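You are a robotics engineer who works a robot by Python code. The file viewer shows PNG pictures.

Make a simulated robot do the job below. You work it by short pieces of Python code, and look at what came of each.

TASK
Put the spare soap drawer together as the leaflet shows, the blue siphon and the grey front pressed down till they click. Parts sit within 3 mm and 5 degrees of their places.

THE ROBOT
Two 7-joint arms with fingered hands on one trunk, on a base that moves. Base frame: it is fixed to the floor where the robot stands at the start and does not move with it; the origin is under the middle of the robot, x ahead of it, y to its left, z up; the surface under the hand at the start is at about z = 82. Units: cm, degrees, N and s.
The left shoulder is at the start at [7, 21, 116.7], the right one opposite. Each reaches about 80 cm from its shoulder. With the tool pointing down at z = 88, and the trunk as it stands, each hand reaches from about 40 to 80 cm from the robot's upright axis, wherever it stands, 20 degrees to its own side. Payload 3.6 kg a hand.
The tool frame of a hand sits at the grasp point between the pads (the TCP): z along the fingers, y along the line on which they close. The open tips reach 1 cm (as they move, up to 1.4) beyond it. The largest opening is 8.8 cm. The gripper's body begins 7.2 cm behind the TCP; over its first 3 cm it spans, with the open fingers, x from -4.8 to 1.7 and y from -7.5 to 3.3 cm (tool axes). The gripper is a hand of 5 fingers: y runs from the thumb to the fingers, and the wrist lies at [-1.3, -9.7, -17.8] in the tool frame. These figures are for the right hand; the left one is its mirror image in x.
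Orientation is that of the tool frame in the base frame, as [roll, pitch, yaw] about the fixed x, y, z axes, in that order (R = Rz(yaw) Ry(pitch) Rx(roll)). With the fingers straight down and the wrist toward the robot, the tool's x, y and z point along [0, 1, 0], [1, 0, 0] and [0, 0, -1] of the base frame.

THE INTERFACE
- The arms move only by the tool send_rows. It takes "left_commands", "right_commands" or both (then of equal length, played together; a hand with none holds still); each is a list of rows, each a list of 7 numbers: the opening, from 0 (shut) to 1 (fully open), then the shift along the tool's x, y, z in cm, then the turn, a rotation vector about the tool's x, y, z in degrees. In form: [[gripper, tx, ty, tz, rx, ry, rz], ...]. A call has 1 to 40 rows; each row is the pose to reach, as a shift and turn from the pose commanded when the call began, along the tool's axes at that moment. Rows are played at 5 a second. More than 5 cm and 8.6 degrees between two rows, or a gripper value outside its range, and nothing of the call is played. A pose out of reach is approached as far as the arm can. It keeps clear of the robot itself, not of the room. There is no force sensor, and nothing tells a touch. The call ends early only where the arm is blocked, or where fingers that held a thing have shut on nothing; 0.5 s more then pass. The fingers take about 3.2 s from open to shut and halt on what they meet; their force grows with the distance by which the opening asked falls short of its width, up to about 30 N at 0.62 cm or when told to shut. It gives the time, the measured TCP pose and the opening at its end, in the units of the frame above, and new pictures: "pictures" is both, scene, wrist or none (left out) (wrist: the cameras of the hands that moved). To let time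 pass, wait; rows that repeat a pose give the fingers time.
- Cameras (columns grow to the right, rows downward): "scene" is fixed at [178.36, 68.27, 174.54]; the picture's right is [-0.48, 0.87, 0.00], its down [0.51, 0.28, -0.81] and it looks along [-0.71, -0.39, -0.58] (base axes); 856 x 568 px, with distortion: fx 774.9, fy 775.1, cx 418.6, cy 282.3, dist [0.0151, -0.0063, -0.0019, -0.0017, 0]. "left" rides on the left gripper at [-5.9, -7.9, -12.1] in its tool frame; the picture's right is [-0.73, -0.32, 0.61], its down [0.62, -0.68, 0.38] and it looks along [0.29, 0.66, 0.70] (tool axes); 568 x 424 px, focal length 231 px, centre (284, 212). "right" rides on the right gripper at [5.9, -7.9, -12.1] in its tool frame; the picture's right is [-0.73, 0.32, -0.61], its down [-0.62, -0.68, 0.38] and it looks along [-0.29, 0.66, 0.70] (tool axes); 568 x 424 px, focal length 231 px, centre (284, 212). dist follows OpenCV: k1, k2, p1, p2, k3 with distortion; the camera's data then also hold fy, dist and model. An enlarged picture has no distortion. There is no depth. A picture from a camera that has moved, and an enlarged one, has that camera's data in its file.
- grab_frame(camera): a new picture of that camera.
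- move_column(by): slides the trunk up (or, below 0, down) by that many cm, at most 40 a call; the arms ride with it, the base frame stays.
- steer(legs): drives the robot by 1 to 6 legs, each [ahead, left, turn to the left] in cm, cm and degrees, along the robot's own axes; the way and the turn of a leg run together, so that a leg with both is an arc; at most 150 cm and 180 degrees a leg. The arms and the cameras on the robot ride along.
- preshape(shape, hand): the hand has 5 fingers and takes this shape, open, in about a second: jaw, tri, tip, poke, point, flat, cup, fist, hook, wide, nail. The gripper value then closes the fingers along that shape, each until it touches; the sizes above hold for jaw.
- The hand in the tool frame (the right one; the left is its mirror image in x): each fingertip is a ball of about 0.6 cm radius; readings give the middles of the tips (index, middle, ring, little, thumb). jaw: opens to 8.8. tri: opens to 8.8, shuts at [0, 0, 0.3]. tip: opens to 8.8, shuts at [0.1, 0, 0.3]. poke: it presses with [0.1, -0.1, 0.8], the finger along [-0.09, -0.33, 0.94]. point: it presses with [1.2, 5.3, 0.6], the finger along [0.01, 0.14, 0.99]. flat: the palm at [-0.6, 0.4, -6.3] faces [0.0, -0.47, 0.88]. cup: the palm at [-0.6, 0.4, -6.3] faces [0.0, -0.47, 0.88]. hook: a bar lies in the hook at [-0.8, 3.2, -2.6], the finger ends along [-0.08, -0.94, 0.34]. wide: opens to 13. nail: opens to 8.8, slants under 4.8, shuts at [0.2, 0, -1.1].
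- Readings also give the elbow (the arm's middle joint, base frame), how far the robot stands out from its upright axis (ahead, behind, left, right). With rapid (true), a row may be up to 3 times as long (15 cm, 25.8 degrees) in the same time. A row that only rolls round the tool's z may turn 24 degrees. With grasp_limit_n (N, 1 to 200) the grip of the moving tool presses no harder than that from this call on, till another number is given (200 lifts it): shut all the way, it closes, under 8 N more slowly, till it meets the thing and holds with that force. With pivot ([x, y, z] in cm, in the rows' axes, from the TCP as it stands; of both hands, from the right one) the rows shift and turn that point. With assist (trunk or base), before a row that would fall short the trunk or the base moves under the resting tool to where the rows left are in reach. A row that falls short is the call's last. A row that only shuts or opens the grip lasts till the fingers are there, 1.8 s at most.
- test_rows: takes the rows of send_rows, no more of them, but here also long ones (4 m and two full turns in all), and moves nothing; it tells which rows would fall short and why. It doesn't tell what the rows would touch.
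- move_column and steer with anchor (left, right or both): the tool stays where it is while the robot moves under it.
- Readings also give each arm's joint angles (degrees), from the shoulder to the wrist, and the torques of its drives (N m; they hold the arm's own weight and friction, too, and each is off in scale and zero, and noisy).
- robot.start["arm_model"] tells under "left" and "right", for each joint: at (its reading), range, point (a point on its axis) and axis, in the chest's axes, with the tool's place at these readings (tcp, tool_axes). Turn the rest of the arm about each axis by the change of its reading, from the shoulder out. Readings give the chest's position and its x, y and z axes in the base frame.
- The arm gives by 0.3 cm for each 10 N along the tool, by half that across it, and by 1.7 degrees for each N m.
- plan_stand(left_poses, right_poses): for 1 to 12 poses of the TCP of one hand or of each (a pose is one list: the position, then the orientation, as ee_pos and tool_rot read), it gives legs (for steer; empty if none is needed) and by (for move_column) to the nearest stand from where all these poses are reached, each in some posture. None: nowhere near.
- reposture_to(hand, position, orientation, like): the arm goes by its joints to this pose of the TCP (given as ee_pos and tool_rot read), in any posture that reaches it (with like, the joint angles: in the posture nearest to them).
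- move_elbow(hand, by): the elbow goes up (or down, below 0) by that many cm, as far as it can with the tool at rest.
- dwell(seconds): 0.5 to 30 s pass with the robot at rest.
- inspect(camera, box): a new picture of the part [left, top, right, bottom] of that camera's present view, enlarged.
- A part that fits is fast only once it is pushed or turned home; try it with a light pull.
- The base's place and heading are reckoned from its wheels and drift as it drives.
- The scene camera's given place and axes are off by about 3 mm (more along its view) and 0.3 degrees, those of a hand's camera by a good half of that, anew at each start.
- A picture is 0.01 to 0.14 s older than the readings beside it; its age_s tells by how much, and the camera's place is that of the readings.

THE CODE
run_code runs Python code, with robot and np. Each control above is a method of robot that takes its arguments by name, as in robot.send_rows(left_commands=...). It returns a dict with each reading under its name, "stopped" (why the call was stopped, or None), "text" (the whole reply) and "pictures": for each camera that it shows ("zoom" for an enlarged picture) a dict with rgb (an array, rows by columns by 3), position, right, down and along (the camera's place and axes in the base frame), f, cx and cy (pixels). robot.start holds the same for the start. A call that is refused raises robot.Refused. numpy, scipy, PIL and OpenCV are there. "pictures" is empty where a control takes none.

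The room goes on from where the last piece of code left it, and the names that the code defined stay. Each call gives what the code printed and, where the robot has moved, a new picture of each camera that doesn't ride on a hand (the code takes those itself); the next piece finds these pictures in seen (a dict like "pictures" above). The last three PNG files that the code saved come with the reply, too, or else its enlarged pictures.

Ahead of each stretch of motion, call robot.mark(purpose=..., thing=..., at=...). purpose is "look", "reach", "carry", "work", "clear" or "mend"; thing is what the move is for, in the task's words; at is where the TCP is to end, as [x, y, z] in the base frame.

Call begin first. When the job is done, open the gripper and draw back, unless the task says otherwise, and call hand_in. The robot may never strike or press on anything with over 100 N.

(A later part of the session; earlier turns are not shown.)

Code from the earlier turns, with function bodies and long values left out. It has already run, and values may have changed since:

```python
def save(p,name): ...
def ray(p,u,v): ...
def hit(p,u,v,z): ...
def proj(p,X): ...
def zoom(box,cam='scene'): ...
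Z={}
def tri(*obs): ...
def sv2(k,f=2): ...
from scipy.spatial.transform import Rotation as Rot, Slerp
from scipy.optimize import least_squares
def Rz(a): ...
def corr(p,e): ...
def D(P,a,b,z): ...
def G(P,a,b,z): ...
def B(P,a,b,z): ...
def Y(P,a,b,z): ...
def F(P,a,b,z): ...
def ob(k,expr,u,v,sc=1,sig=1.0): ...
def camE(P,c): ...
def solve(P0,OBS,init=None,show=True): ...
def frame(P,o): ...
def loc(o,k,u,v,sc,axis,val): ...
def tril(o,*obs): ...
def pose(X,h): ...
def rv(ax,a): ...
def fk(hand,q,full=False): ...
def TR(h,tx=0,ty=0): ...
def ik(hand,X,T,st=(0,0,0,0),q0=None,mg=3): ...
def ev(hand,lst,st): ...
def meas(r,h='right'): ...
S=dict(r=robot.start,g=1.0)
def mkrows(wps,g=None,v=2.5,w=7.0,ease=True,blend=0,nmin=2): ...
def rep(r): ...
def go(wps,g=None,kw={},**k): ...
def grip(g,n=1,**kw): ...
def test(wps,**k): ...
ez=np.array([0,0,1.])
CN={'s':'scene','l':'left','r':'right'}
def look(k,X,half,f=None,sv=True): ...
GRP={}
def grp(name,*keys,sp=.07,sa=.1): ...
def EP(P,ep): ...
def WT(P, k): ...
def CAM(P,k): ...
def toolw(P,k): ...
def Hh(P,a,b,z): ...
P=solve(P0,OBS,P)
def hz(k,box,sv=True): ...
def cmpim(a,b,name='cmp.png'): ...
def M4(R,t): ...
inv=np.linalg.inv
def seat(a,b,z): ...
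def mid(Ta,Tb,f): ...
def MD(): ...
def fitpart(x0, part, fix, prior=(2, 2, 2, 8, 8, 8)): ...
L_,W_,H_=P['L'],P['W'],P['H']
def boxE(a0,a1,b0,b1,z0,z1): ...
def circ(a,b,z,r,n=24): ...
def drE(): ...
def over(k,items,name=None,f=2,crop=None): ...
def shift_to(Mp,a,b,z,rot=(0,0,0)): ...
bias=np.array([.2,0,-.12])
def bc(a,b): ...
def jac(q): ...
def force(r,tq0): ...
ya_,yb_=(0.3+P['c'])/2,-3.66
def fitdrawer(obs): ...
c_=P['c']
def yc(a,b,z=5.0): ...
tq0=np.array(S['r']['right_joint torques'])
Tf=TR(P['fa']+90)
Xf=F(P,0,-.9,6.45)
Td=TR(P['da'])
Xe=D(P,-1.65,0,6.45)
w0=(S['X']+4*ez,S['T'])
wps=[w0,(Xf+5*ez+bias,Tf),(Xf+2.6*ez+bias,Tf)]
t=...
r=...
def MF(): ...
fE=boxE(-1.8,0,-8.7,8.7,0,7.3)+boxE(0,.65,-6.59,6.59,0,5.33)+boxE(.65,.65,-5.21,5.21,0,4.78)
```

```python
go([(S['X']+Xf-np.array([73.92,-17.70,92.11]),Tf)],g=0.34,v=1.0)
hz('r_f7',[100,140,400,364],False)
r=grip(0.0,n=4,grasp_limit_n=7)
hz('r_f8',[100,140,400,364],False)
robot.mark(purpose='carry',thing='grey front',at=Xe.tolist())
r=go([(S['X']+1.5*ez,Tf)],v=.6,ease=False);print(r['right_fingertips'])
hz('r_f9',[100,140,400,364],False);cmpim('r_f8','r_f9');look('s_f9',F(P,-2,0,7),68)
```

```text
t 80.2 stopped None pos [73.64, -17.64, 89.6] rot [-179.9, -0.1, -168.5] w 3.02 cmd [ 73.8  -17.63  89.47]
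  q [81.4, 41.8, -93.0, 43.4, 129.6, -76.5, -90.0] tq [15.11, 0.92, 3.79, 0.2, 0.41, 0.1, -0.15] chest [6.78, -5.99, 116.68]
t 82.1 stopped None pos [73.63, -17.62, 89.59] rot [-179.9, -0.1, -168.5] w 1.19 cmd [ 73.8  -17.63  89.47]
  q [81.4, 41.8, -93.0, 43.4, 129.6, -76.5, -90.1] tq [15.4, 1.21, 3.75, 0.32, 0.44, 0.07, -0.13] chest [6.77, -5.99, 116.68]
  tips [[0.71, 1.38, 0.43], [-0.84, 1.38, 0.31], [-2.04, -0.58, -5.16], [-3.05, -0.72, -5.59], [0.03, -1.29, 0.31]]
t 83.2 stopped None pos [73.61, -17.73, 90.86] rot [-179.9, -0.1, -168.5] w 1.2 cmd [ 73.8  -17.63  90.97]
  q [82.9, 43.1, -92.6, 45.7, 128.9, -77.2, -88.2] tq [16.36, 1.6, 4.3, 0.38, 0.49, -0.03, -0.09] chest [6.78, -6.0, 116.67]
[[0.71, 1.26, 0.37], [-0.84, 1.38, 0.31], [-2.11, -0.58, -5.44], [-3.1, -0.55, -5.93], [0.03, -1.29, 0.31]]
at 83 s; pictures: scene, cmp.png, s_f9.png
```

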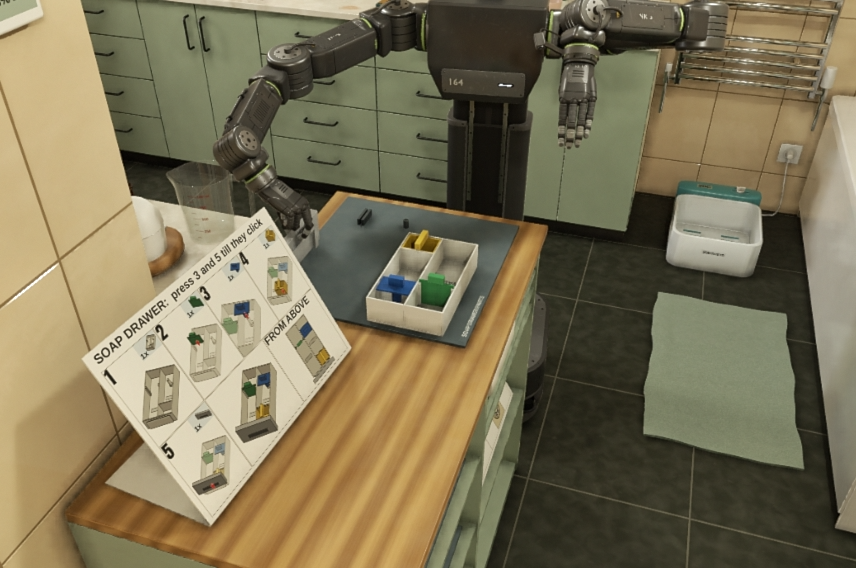

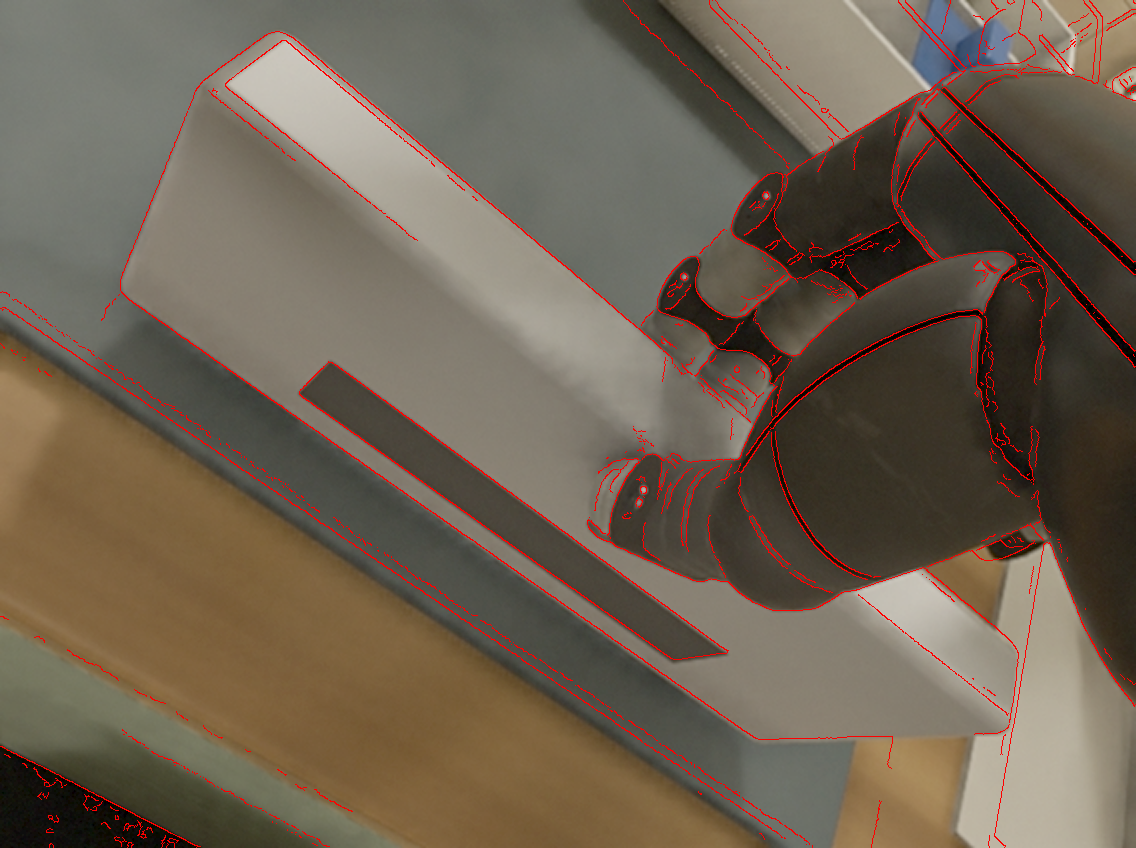

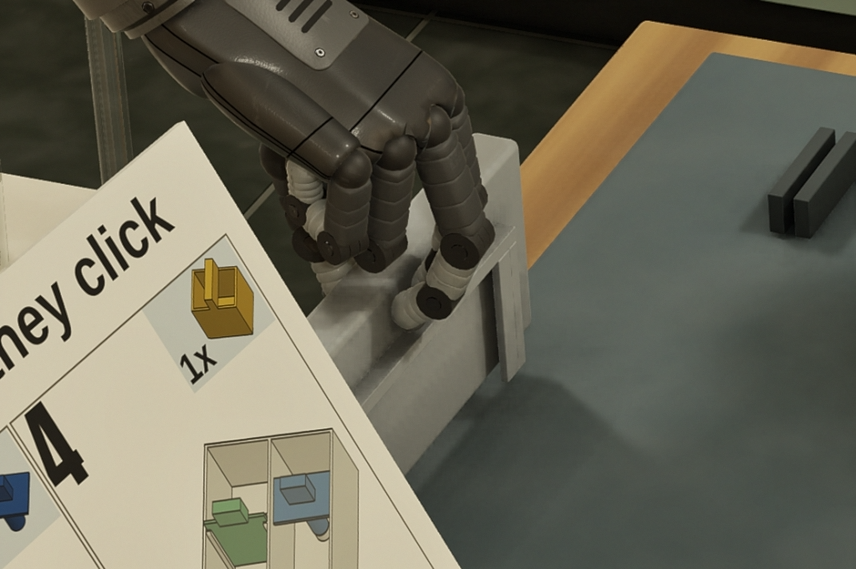

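```python
Xq=D(P,-1.85,0,6.2+6.5)+np.array([.2,-.1,0])
wps=[(np.array([69,-14.5,95.5]),mid(Tf,Td,.15)),(np.array([58,-3,97.5]),mid(Tf,Td,.7)),(Xq+np.array([-.5,-1,1.3]),Td),(Xq,Td)]
t=test(wps+[(Xq-7*ez,Td)])
if 'every row' in t['text']:
    r=go(wps,v=2.0,w=6,blend=1.5);print(r['right_fingertips'])
    hz('r_f10',[100,140,400,364]);look('s_f10',D(P,1,0,7),68);look('l_f10',D(P,0,5,7),90)
```

```text
every row is in reach
right fingertips at the last pose, as now bent (base frame): [[56.8, 8.2, 88.6], [57.0, 6.7, 88.6], [55.5, 5.1, 94.4], [55.7, 4.1, 94.8], [54.3, 7.0, 88.6]]
t 87.6 stopped None pos [55.67, 7.28, 96.07] rot [180.0, 0.0, 100.0] w 1.31 cmd [55.82  7.24 95.8 ]
  q [110.3, 19.4, -117.0, 111.3, 62.4, -72.0, 107.7] tq [14.49, 0.37, 5.0, -0.95, -0.6, -0.04, -0.14] chest [6.86, -5.88, 116.37]
[[0.71, 1.26, 0.37], [-0.78, 1.23, 0.39], [-2.08, -0.34, -5.47], [-3.14, -0.39, -5.91], [0.03, -1.29, 0.31]]
at 88 s; pictures: scene, r_f10.png, s_f10.png, l_f10.png
```

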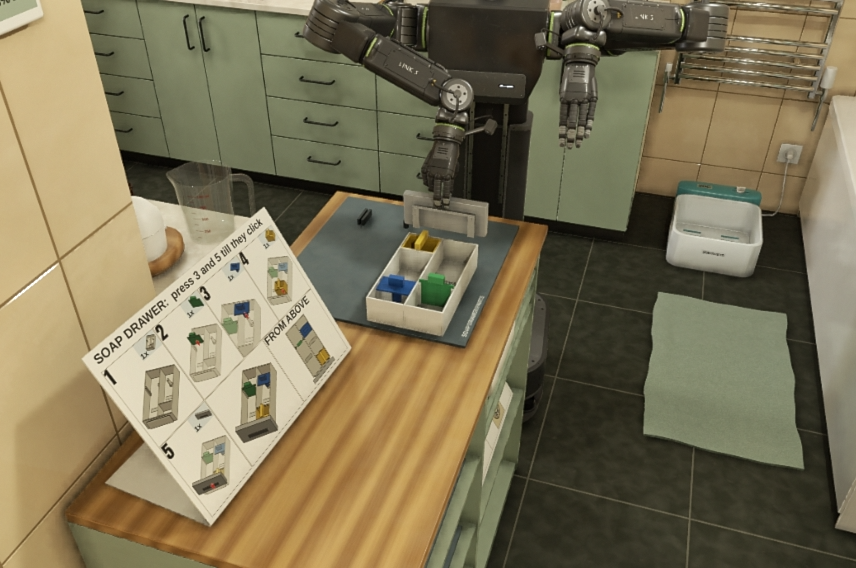

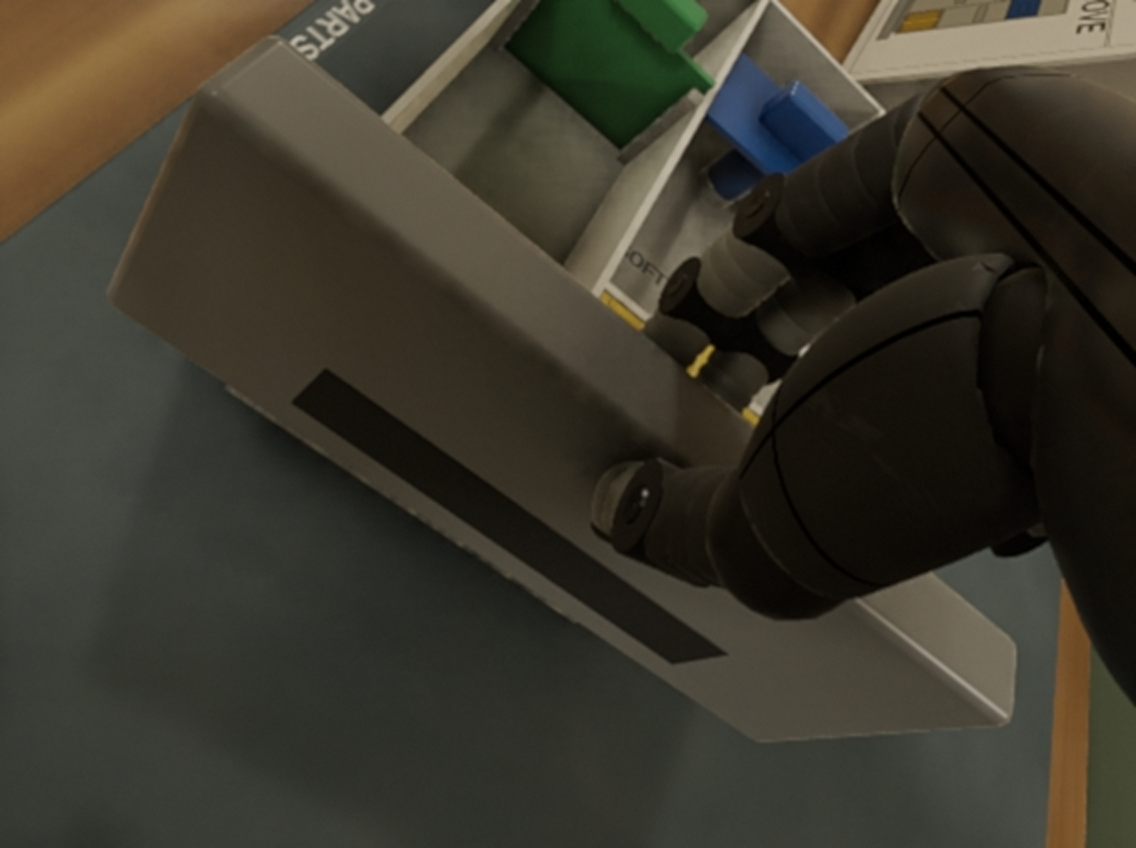

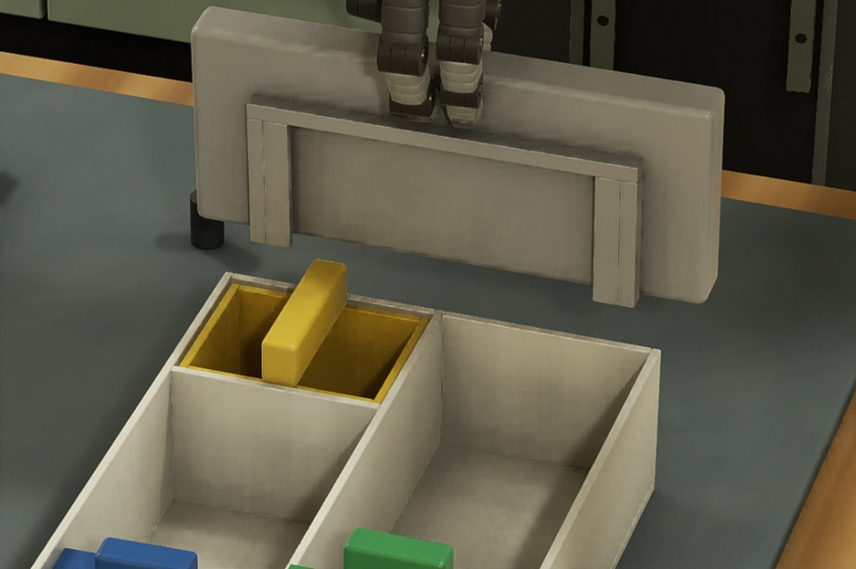

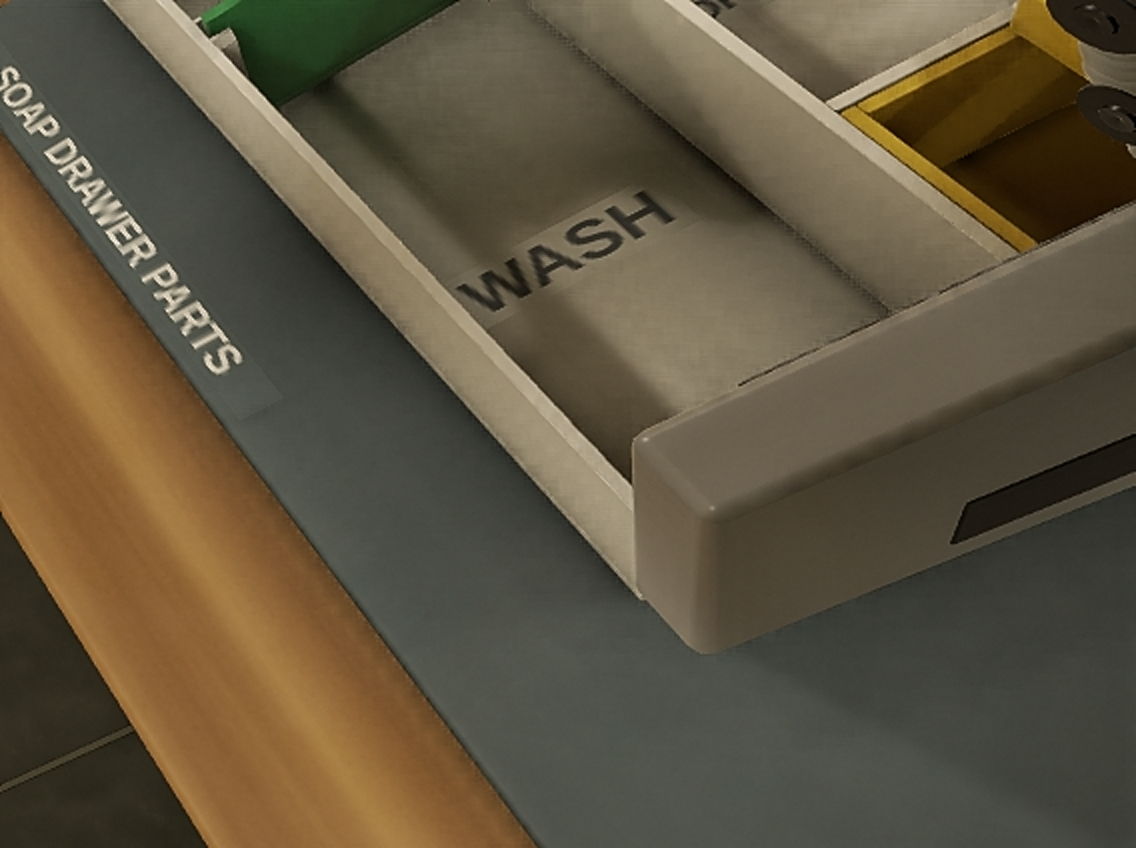

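```python
from scipy.ndimage import map_coordinates, gaussian_filter1d
def snap(k,u,v,t,rad=2.5,ln=8):
    im=Z[k]['rgb'].astype(float);n=np.array([-t[1],t[0]]);s=np.arange(-rad-2,rad+2.01,.1);l=np.arange(-ln,ln+1)
    pts=np.array([u,v])[None,None]+s[:,None,None]*n+l[None,:,None]*t-.5
    pr=np.stack([map_coordinates(im[...,c],[pts[...,1],pts[...,0]],order=1,mode='nearest').mean(1) for c in range(3)],1)
    g=np.linalg.norm(gaussian_filter1d(pr,6,axis=0,order=1),axis=1);g[np.abs(s)>rad]=0
    return np.array([u,v])+s[g.argmax()]*n
FD0=dict(T=(1.8,.1),w=(8.7,.1),h=(7.3,.1),r=(.25,.1),sw=(4.9,.2),z1=(1.5,.3),z2=(3.4,.3),sp=(.03,.03),cw=(6.59,.03),ci=(5.21,.03),cs=(6.035,.03),ch=(5.33,.03),cu=(4.78,.04),cd=(.65,.02))
def lin(name,d):
    T,w,h,r=d['T'],d['w'],d['h'],d['r'];v={'o':(0,-T+r),'i':(0,-r),'L':(1,w-r),'R':(1,-w+r),'t':(2,h-r),'b':(2,r)}
    A=np.zeros(3);Bv=np.ones(3)*3
    for ch in name: i,x=v[ch];A[i]=Bv[i]=x
    return A,Bv
def fitfront(poses,obs,dims=FD0,show=True):
    # obs: {key:(pose name or None,[part obs],[drawer obs])}
    keys=list(obs);pn=list(poses);dn=list(dims);base={k:CAM(P,k) for k in keys};Md0=MD();Mf=MF()
    mu=np.r_[np.concatenate([poses[n] for n in pn]),[dims[n][0] for n in dn],np.zeros(6*len(keys)+3)]
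    sg=np.r_[np.tile([2,2,2,8,8,8],len(pn)),[dims[n][1] for n in dn],np.concatenate([[.03]*3+[.01]*3 if (k[0]=='s' or k in GRP) else [.08]*3+[.1]*3 for k in keys]),.05,.05,.2]
    sn={}
    def res(x,mode=0):
        d=dict(zip(dn,x[6*len(pn):]));o0=6*len(pn)+len(dn);out=[(x-mu)/sg];Md=Md0@M4(Rz(x[-1]),[x[-3],x[-2],0])
        for i,k in enumerate(keys):
            c=corr(base[k],x[o0+6*i:o0+6*i+6]);sc=1 if k[0]=='s' else 2;n=obs[k][0]
            if n is None: M=Mf
            else: p=x[6*pn.index(n):][:6];M=Md@M4(Rot.from_rotvec(np.radians(p[3:])).as_matrix(),p[:3])
            for j,(MM,L) in enumerate(((M,obs[k][1]),(Md,obs[k][2]))):
                W=lambda p:MM[:3,:3]@np.array(eval(p,{},d) if isinstance(p,str) else p,float)+MM[:3,3];rr=[]
                for m,o in enumerate(L):
                    uv=np.array(o[-2:],float)/sc;sil=isinstance(o[0],str) and len(o[0])==2
                    if len(o)==3 and not sil: rr.append(proj(c,W(o[0]))-uv);continue
                    A,Bv=map(W,lin(o[0],d) if sil else o[:2]);a,b=proj(c,A),proj(c,A+(Bv-A)*.1);t=(b-a)/np.linalg.norm(b-a)
                    if mode==1: sn[k,j,m]=snap(k,*uv,t)
                    oc,dr=ray(c,*sn.get((k,j,m),uv));e=(Bv-A)/np.linalg.norm(Bv-A);nn=np.cross(dr,e);nn/=np.linalg.norm(nn);ds=nn@(A-oc)
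                    dep=np.linalg.lstsq(np.stack([dr,-e],1),A-oc,rcond=None)[0][0]*(dr@c['along'])
                    rr.append(np.array([((abs(ds)-d['r']) if sil else ds)*c['f']/dep]))
                out+=[a/((1.0 if sc==1 else .8) if len(a)==2 else .5) for a in rr]
                if mode==2 and rr: print(k,[a.round(1).tolist() for a in rr])
        return np.concatenate(out)
    res(mu,1);r=least_squares(res,mu,loss='soft_l1',f_scale=1.5,x_scale=sg,max_nfev=25)
    if show: res(r.x,2)
    sd=np.sqrt(np.diag(inv(r.jac.T@r.jac)));o=6*len(pn)
    for i,n in enumerate(pn): print(n,r.x[6*i:6*i+6].round(2),'sd',sd[6*i:6*i+6].round(2))
    dd={n:(r.x[o+i],sd[o+i]) for i,n in enumerate(dn)};print({n:(round(float(a),2),round(float(b),2)) for n,(a,b) in dd.items()},'drawer',r.x[-3:].round(2))
    Md=Md0@M4(Rz(r.x[-1]),[r.x[-3],r.x[-2],0]);P['dx'],P['dy']=Md[:2,3];P['da']+=r.x[-1]
    p=r.x[o-6:o];return MD()@M4(Rot.from_rotvec(np.radians(p[3:])).as_matrix(),p[:3]),dd
np.set_printoptions(suppress=True)
RL=((0,W_/2,H_),(20,W_/2,H_));RLi=((0,W_/2-.3,H_),(20,W_/2-.3,H_));RCr=((0,-.15,H_),(20,-.15,H_));RB=((L_,0,H_),(L_,5,H_));RF=((0,0,H_),(0,5,H_));RR_=((0,-W_/2,H_),(20,-W_/2,H_));BL=((0,W_/2,0),(20,W_/2,0))
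FO={'l_f':(None,[('ot',400,141),('ot',1100,151),('iR',84,290),('iR',104,480),('Rt',112,171),('cd,-cw,ch',166,341),('cd,cw,ch',1073,414),('0,cw,ch',1110,375),('cd,-cw,0',181,563),('cd,cw,0',1002,683)],[]),
'r_f':(None,[('ot',740,192),('ot',572,550),('Rt',753,72),('Lb',348,776),('oL',460,712),('cd,-cw,ch',627,137),('cd,cw,ch',415,520),('cd,cw,0',316,660)],[]),
's_f':(None,[('ot',400,141),('ot',300,264),('Lt',493,71),('iL',531,160),('cd,cw,ch',522,192),('cd,cw,0',540,371),('cd,ci,0',518,401)],[]),
'r_f6':(None,[('-T-sp,sw,z2',247,365),('-T-sp,sw,z1',218,395),('-T-sp,-sw,z1',625,663),('-T-sp,-sw,z2',676,657),('it',300,129),('it',700,438),('Lt',132,70),('oL',60,195),('ob',150,378),('ob',600,667),('oR',910,738),('Rt',968,690)],[]),
's_f10':('p',[('cd,-cw,ch',246,104),('cd,cw,ch',638,168),('cd,-cw,0',250,240),('cd,cw,0',634,307),('cd,-ci,0',290,247),('cd,ci,0',592,300),('cd,-ci,cu',287,125),('cd,ci,cu',595,176),('ot',280,16),('ot',660,77),('iR',194,140),('oL',722,180),('ib',450,262)],[((0,-W_/2,H_),226,272),((0,W_/2,H_),661,350),RF+(560,331),RF+(270,279),RR_+(100,467),BL+(630,541)]),
'l_f10':('p',[('-T-sp,sw,z2',966,503),('-T-sp,sw,z1',950,545),('cd,cw,ch',738,384),('it',690,409),('it',1110,215),('iL',632,465),('ob',800,619),('ob',1100,499),('Lb',672,629)],[((c_+.3,-.15,H_),824,102),((c_,-.15,H_),837,112),((0,W_/2,0),641,601),RLi+(560,411),RLi+(330,168),RCr+(760,48),BL+(500,448),BL+(200,114)]),
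'r_f10':('p',[('-T-sp,sw,z2',326,368),('-T-sp,sw,z1',291,402),('-T-sp,-sw,z1',672,664),('-T-sp,-sw,z2',728,654),('it',340,84),('it',520,233),('Lt',235,60),('oL',150,196),('ob',170,347),('ob',700,706),('oR',900,734),('Rt',1015,685)],[((c_+.3,-.15,H_),609,284),RCr+(665,187),RCr+(745,47),RB+(820,49),RL+(440,57)])}
import time;t0=time.time()
Mp,FD=fitfront({'p':[-.95,0,6.4,0,0,0]},FO);print(time.time()-t0)
```

```text
l_f [[-0.1], [-0.2], [-0.1], [-0.1], [0.1], [-0.2, 0.6], [0.3, -0.1], [0.6, 0.4], [0.4, -0.6], [-1.4, -0.0]]
r_f [[0.1], [0.2], [-0.1], [0.0], [0.3], [0.4, -0.4], [0.6, 0.3], [-0.2, 0.7]]
s_f [[-0.0], [-0.2], [0.4], [-0.2], [0.7, -0.3], [-0.3, 0.1], [-0.5, -0.6]]
r_f6 [[-0.5, 0.1], [-0.4, -0.2], [-0.3, -0.1], [0.2, -0.7], [0.1], [0.2], [0.1], [0.1], [0.2], [0.4], [-0.6], [-0.2]]
s_f10 [[0.5, -0.4], [-0.1, 0.7], [0.3, 0.9], [-0.2, 0.7], [0.1, 0.8], [0.4, 0.5], [0.4, -0.2], [0.4, 0.3], [0.0], [-0.1], [0.0], [-0.1], [0.3]]
s_f10 [[0.2, -0.3], [-0.5, -0.2], [0.1], [-0.0], [-0.1], [0.8]]
l_f10 [[0.3, 0.1], [0.1, -0.4], [0.2, 0.1], [-1.6], [1.0], [-0.1], [0.0], [0.1], [0.4]]
l_f10 [[-0.5, 0.6], [-0.9, 0.2], [0.2, 0.6], [0.1], [0.2], [-0.1], [-0.1], [0.2]]
r_f10 [[-0.0, 0.5], [0.1, 0.1], [0.2, 0.1], [0.5, 0.5], [-0.2], [-0.1], [0.4], [-1.4], [-0.1], [0.3], [0.2], [-0.0]]
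r_f10 [[-0.2, -1.2], [-0.2], [-0.0], [-0.4], [0.6]]
p [-1.15 -0.2   6.55  0.26  1.91 -0.06] sd [0.03 0.02 0.02 0.09 0.17 0.11]
{'T': (1.81, 0.02), 'w': (8.78, 0.01), 'h': (7.36, 0.02), 'r': (0.27, 0.03), 'sw': (4.98, 0.01), 'z1': (1.16, 0.04), 'z2': (3.11, 0.04), 'sp': (-0.0, 0.02), 'cw': (6.59, 0.01), 'ci': (5.2, 0.01), 'cs': (6.04, 0.03), 'ch': (5.34, 0.01), 'cu': (4.78, 0.02), 'cd': (0.66, 0.01)} drawer [-0.    0.04 -0.07]
5.017233610153198
at 88 s; pictures: none, as the robot has not moved
```

```python
tq0=np.array(S['r']['right_joint torques'])
r=go([shift_to(Mp,-.85,0,5.75),shift_to(Mp,-.79,0,5.1)],v=.35,w=1.0,ease=False);print(r['right_fingertips'],force(r,tq0))
def lk(k,box):
    p=zoom(box,CN[k[0]]);p['tool']=meas(S['r']);p['ep']=1;Z[k]=p;sv2(k,1 if k[0]=='s' else 2)
SB=[374,188,510,278];LB=[388,150,568,284];RB_=[100,110,420,349]
def looks(n): lk('r_f%d'%n,RB_);lk('s_f%d'%n,SB);lk('l_f%d'%n,LB)
looks(11)
```

```text
t 88.9 stopped None pos [55.74, 7.48, 94.44] rot [178.0, 0.2, 100.1] w 1.31 cmd [55.93  7.48 94.32]
  q [111.1, 16.6, -121.6, 111.3, 59.5, -69.6, 112.3] tq [13.72, 0.44, 4.72, -0.84, -0.59, -0.13, -0.09] chest [6.84, -5.87, 116.57]
[[0.71, 1.26, 0.37], [-0.78, 1.23, 0.39], [-2.08, -0.34, -5.47], [-3.14, -0.39, -5.91], [0.03, -1.29, 0.31]] [ 0.4 -0.1 -0.9]
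at 89 s; pictures: scene, r_f11.png, s_f11.png, l_f11.png
```

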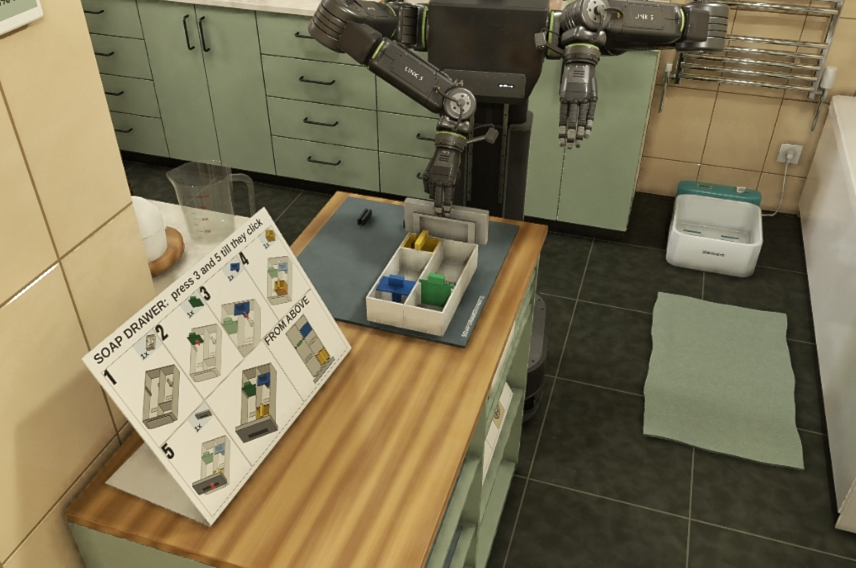

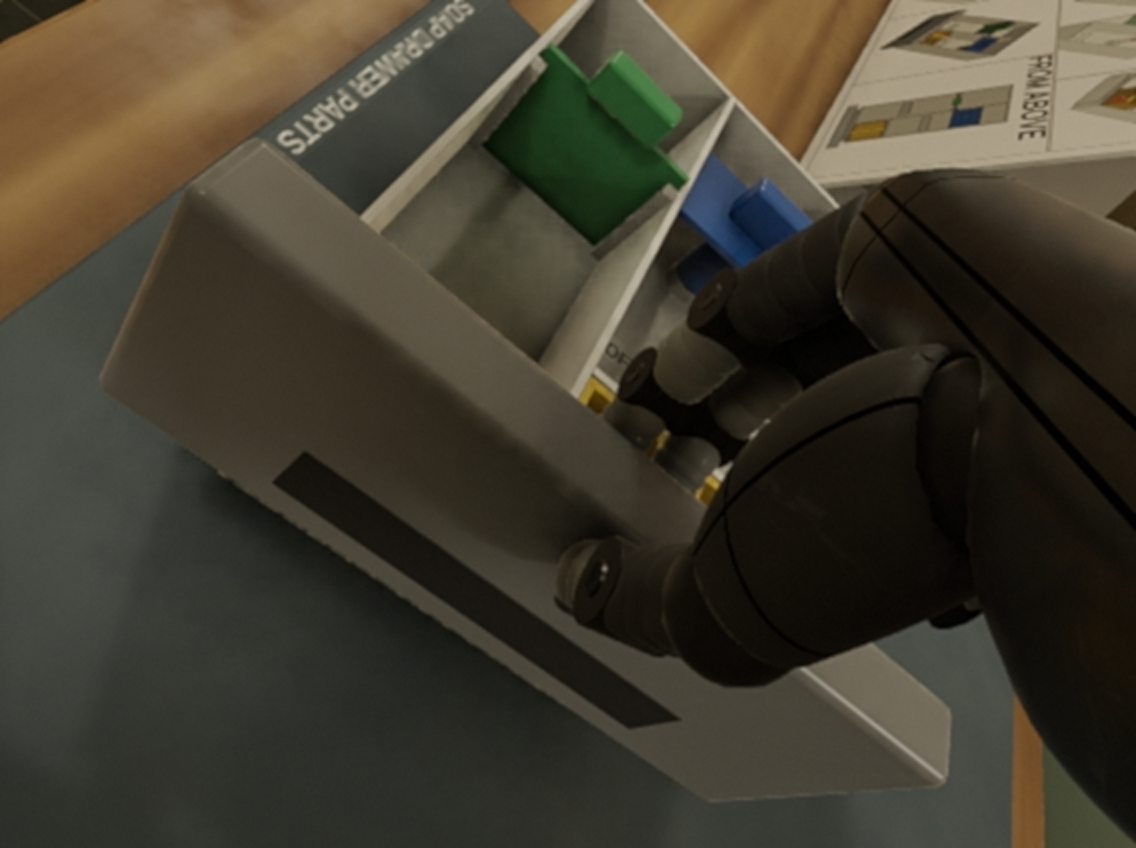

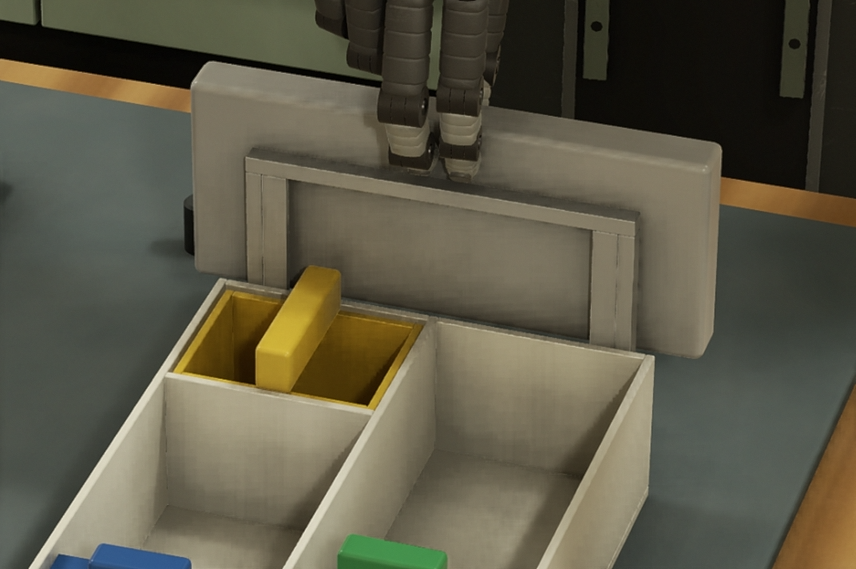

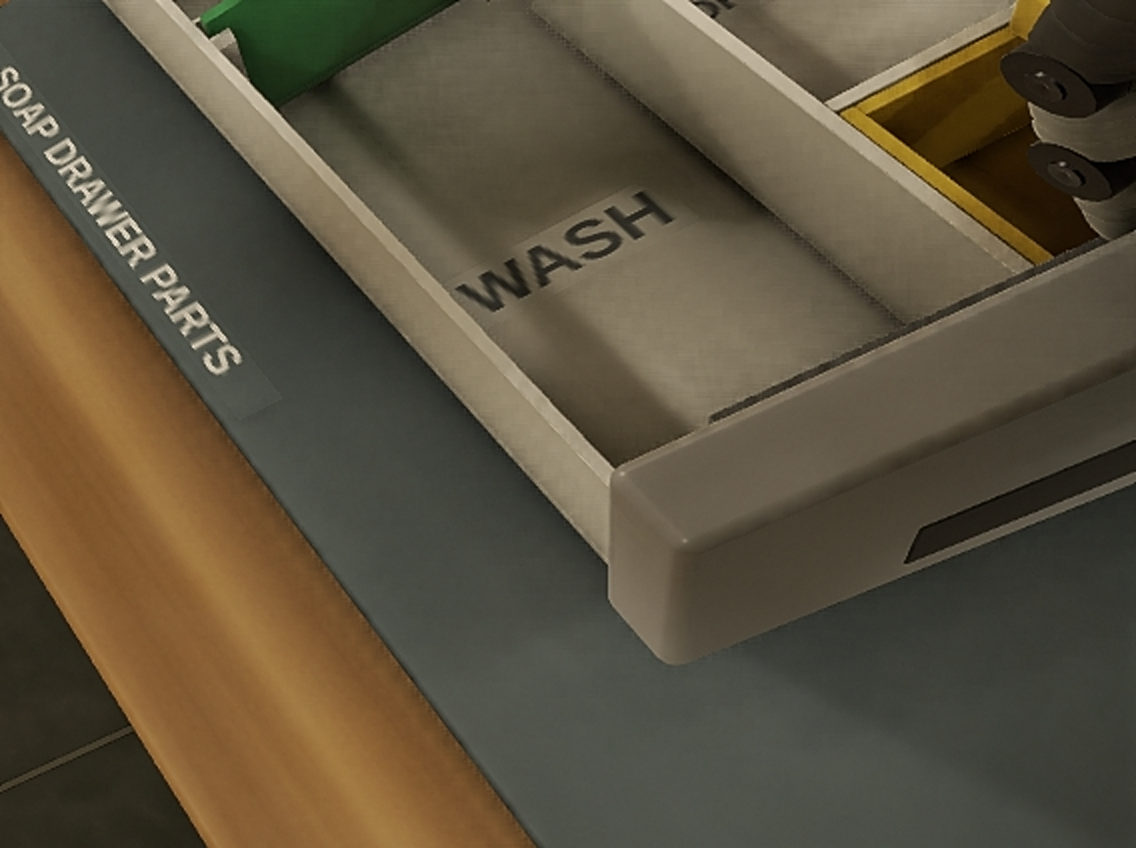

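```python
sfix=[((0,-W_/2,H_),220,278),((0,W_/2,H_),655,356),RR_+(94,473),BL+(624,547),((c_+.3,-.15,H_),370,415)]
O={'s_f11':('p',[('cd,-cw,ch',245,157),('cd,cw,ch',635,222),('cd,-ci,cu',286,179),('cd,ci,cu',592,229),('ot',280,71),('ot',660,132),('iR',192,150),('oL',720,200),('ib',670,355),('ib',225,275)],sfix),
'l_f11':('p',[('-T-sp,sw,z2',919,528),('-T-sp,sw,z1',904,564),('cd,cw,ch',709,416),('it',670,443),('it',1125,236),('iL',609,540),('ob',760,634),('ob',1100,499),('Lb',636,632)],[o for o in FO['l_f10'][2] if o[-2:]!=(641,601)]),
'r_f11':('p',[('-T-sp,sw,z2',306,451),('-T-sp,sw,z1',272,482),('-T-sp,-sw,z1',628,729),('-T-sp,-sw,z2',681,719),('it',320,185),('it',500,334),('Lt',222,162),('oL',140,290),('ob',160,432),('ob',670,778),('oR',840,795),('Rt',950,748)],[((L_,-.15,H_),735,101),RCr+(630,297),RCr+(712,145),RB+(780,147),RB+(680,42),RL+(420,157),RL+(560,19)])}
Mp,_=fitfront({'p':[-.8,0,5.1,0,0,0]},O,FD)
```

```text
s_f11 [[0.3, 0.2], [0.1, 0.1], [-0.0, -0.5], [0.4, 0.8], [0.2], [-0.1], [0.1], [0.1], [0.1], [0.0]]
s_f11 [[0.4, -0.1], [-0.4, 0.2], [-0.1], [0.6], [2.0, 0.0]]
l_f11 [[0.6, 0.3], [-0.4, -0.2], [0.3, 0.5], [-0.1], [0.0], [-0.3], [0.1], [0.0], [0.1]]
l_f11 [[-0.4, 0.8], [-0.8, 0.4], [0.5], [0.5], [-0.2], [0.1], [0.3]]
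r_f11 [[-0.4, 0.0], [-0.0, 0.1], [0.2, -0.3], [0.4, 0.6], [-0.2], [0.0], [-0.0], [0.1], [-0.1], [0.2], [-0.1], [-0.0]]
r_f11 [[1.0, -1.0], [-0.3], [-0.3], [-0.3], [-0.1], [0.2], [0.1]]
p [-0.76  0.04  4.93  0.43 -0.06 -0.01] sd [0.03 0.02 0.02 0.08 0.16 0.1 ]
{'T': (1.81, 0.02), 'w': (8.78, 0.01), 'h': (7.36, 0.02), 'r': (0.27, 0.02), 'sw': (4.98, 0.01), 'z1': (1.15, 0.03), 'z2': (3.11, 0.03), 'sp': (-0.01, 0.01), 'cw': (6.59, 0.01), 'ci': (5.19, 0.01), 'cs': (6.04, 0.03), 'ch': (5.34, 0.01), 'cu': (4.79, 0.02), 'cd': (0.66, 0.01)} drawer [ 0.01  0.01 -0.06]
at 89 s; pictures: none, as the robot has not moved
```

```python
tq0=(tq0+np.array(S['r']['right_joint torques']))/2
X1,T1=shift_to(Mp,-.75,0,3.6,(.1,0,0))
r=go([(X1,T1)],v=.35,ease=False);f1=force(r,tq0);print(r['right_fingertips'],f1)
if np.linalg.norm(f1)<3.5:
    r=go([(X1-3.0*ez,T1)],v=.6,ease=False);print(r['right_fingertips'],force(r,tq0))
looks(12);cmpim('r_f11','r_f12')
```

```text
t 90.1 stopped None pos [55.59, 7.62, 93.25] rot [178.1, 0.8, 100.1] w 1.3 cmd [55.94  7.48 93.  ]
  q [109.5, 15.7, -122.2, 110.5, 58.0, -69.9, 113.2] tq [13.82, 0.45, 4.62, -1.07, -0.52, -0.21, -0.15] chest [6.84, -5.86, 116.57]
[[0.71, 1.26, 0.37], [-0.69, 1.32, 0.3], [-2.08, -0.34, -5.47], [-3.14, -0.39, -5.91], [-0.02, -1.41, 0.33]] [ 0.3 -0.6 -0.3]
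t 91.7 stopped None pos [55.77, 7.55, 90.07] rot [177.9, 0.8, 100.1] w 1.3 cmd [55.94  7.48 90.  ]
  q [106.0, 14.4, -124.4, 109.1, 54.0, -68.8, 115.8] tq [13.99, 1.22, 4.94, -0.51, -0.59, -0.19, -0.15] chest [6.83, -5.88, 116.54]
[[0.71, 1.26, 0.37], [-0.69, 1.32, 0.3], [-2.08, -0.34, -5.47], [-3.14, -0.39, -5.91], [-0.02, -1.41, 0.33]] [-0.7 -0.9  1.1]
at 92 s; pictures: scene, s_f12.png, l_f12.png, cmp.png
```

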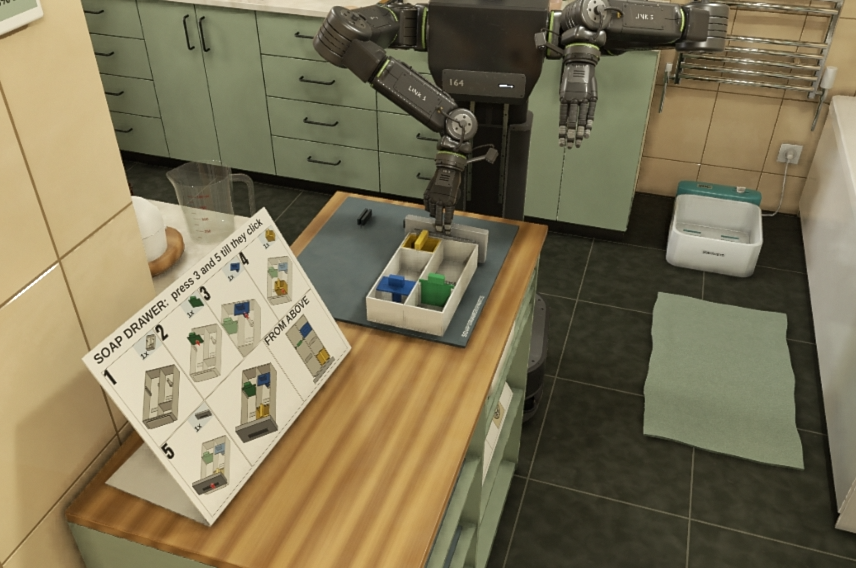

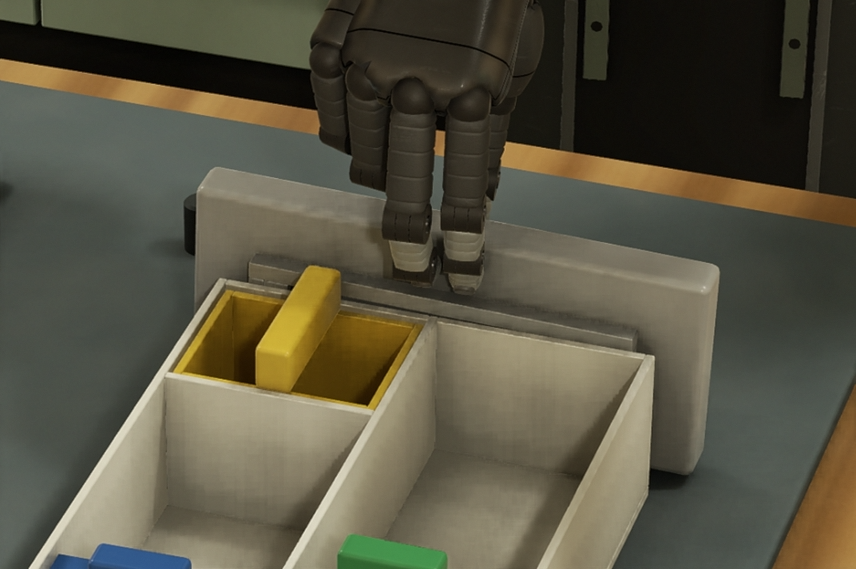

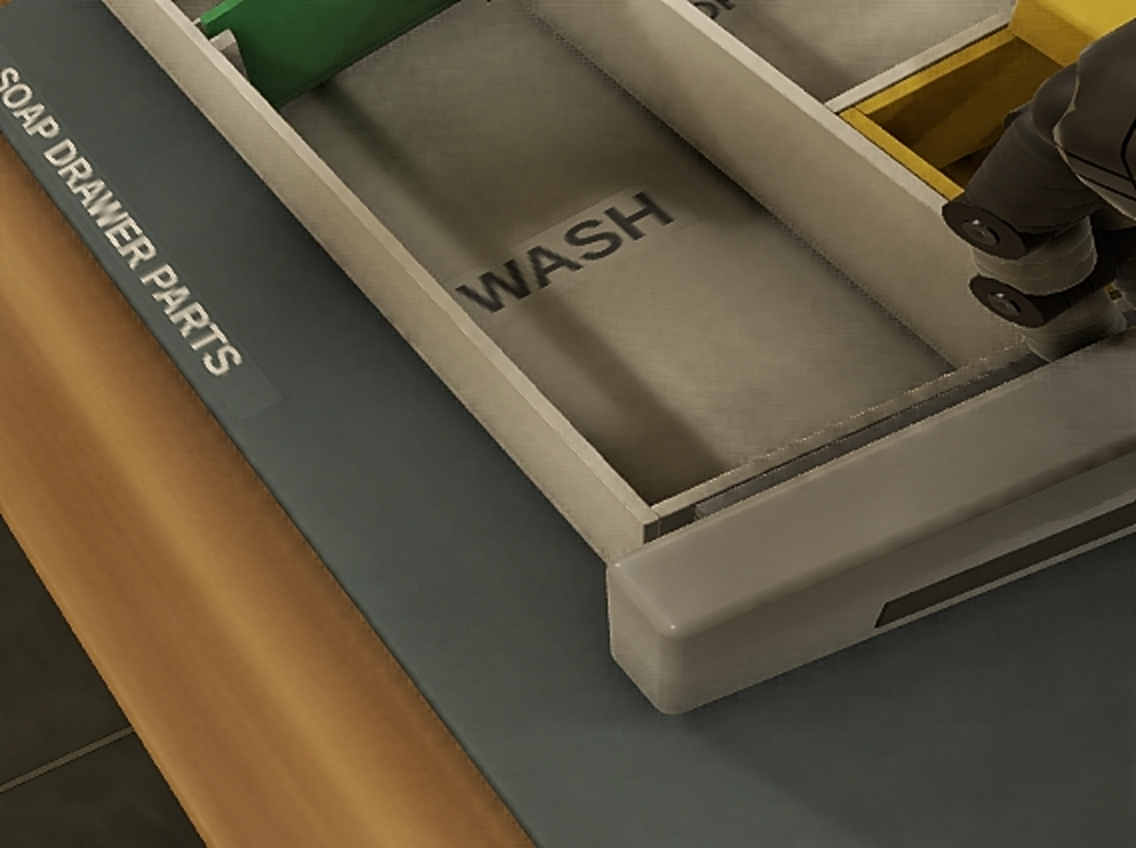

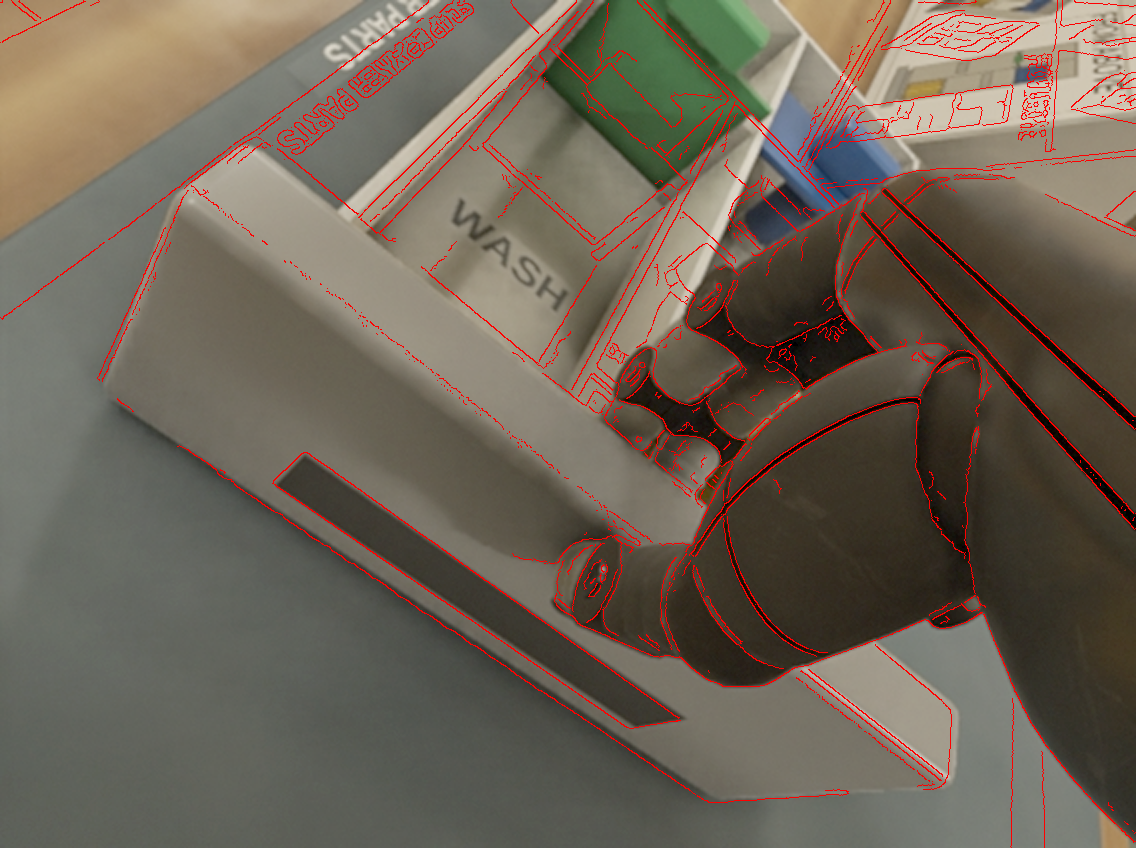

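```python
tq0=(tq0+np.array(S['r']['right_joint torques']))/2
robot.mark(purpose='work',thing='grey front',at=(S['X']-1.8*ez).tolist())
r=go([(S['X']-1.8*ez,S['T'])],v=.26,ease=False);print(r['right_fingertips'],force(r,tq0))
looks(13);cmpim('r_f12','r_f13')
print(proj(CAM(P,'s_f13'),[D(P,-.09,6.59,5.34),D(P,-.75,6.59,5.34)]))
```

```text
t 93.6 stopped None pos [55.8, 7.61, 89.37] rot [177.3, 0.6, 100.0] w 1.61 cmd [55.94  7.48 88.2 ]
  q [104.4, 14.2, -124.8, 108.2, 52.0, -68.8, 116.5] tq [3.49, -1.43, -1.09, 2.07, 1.44, 1.09, -0.26] chest [6.37, -5.89, 116.55]
[[0.72, 1.28, 0.2], [-0.82, 1.25, 0.14], [-2.08, -0.34, -5.47], [-3.14, -0.39, -5.91], [-0.12, -1.27, 0.15]] [ -1.3   1.3 -23. ]
[[629.84849734 353.58899727]
 [635.30039976 343.13081542]]
at 94 s; pictures: scene, s_f13.png, l_f13.png, cmp.png
```

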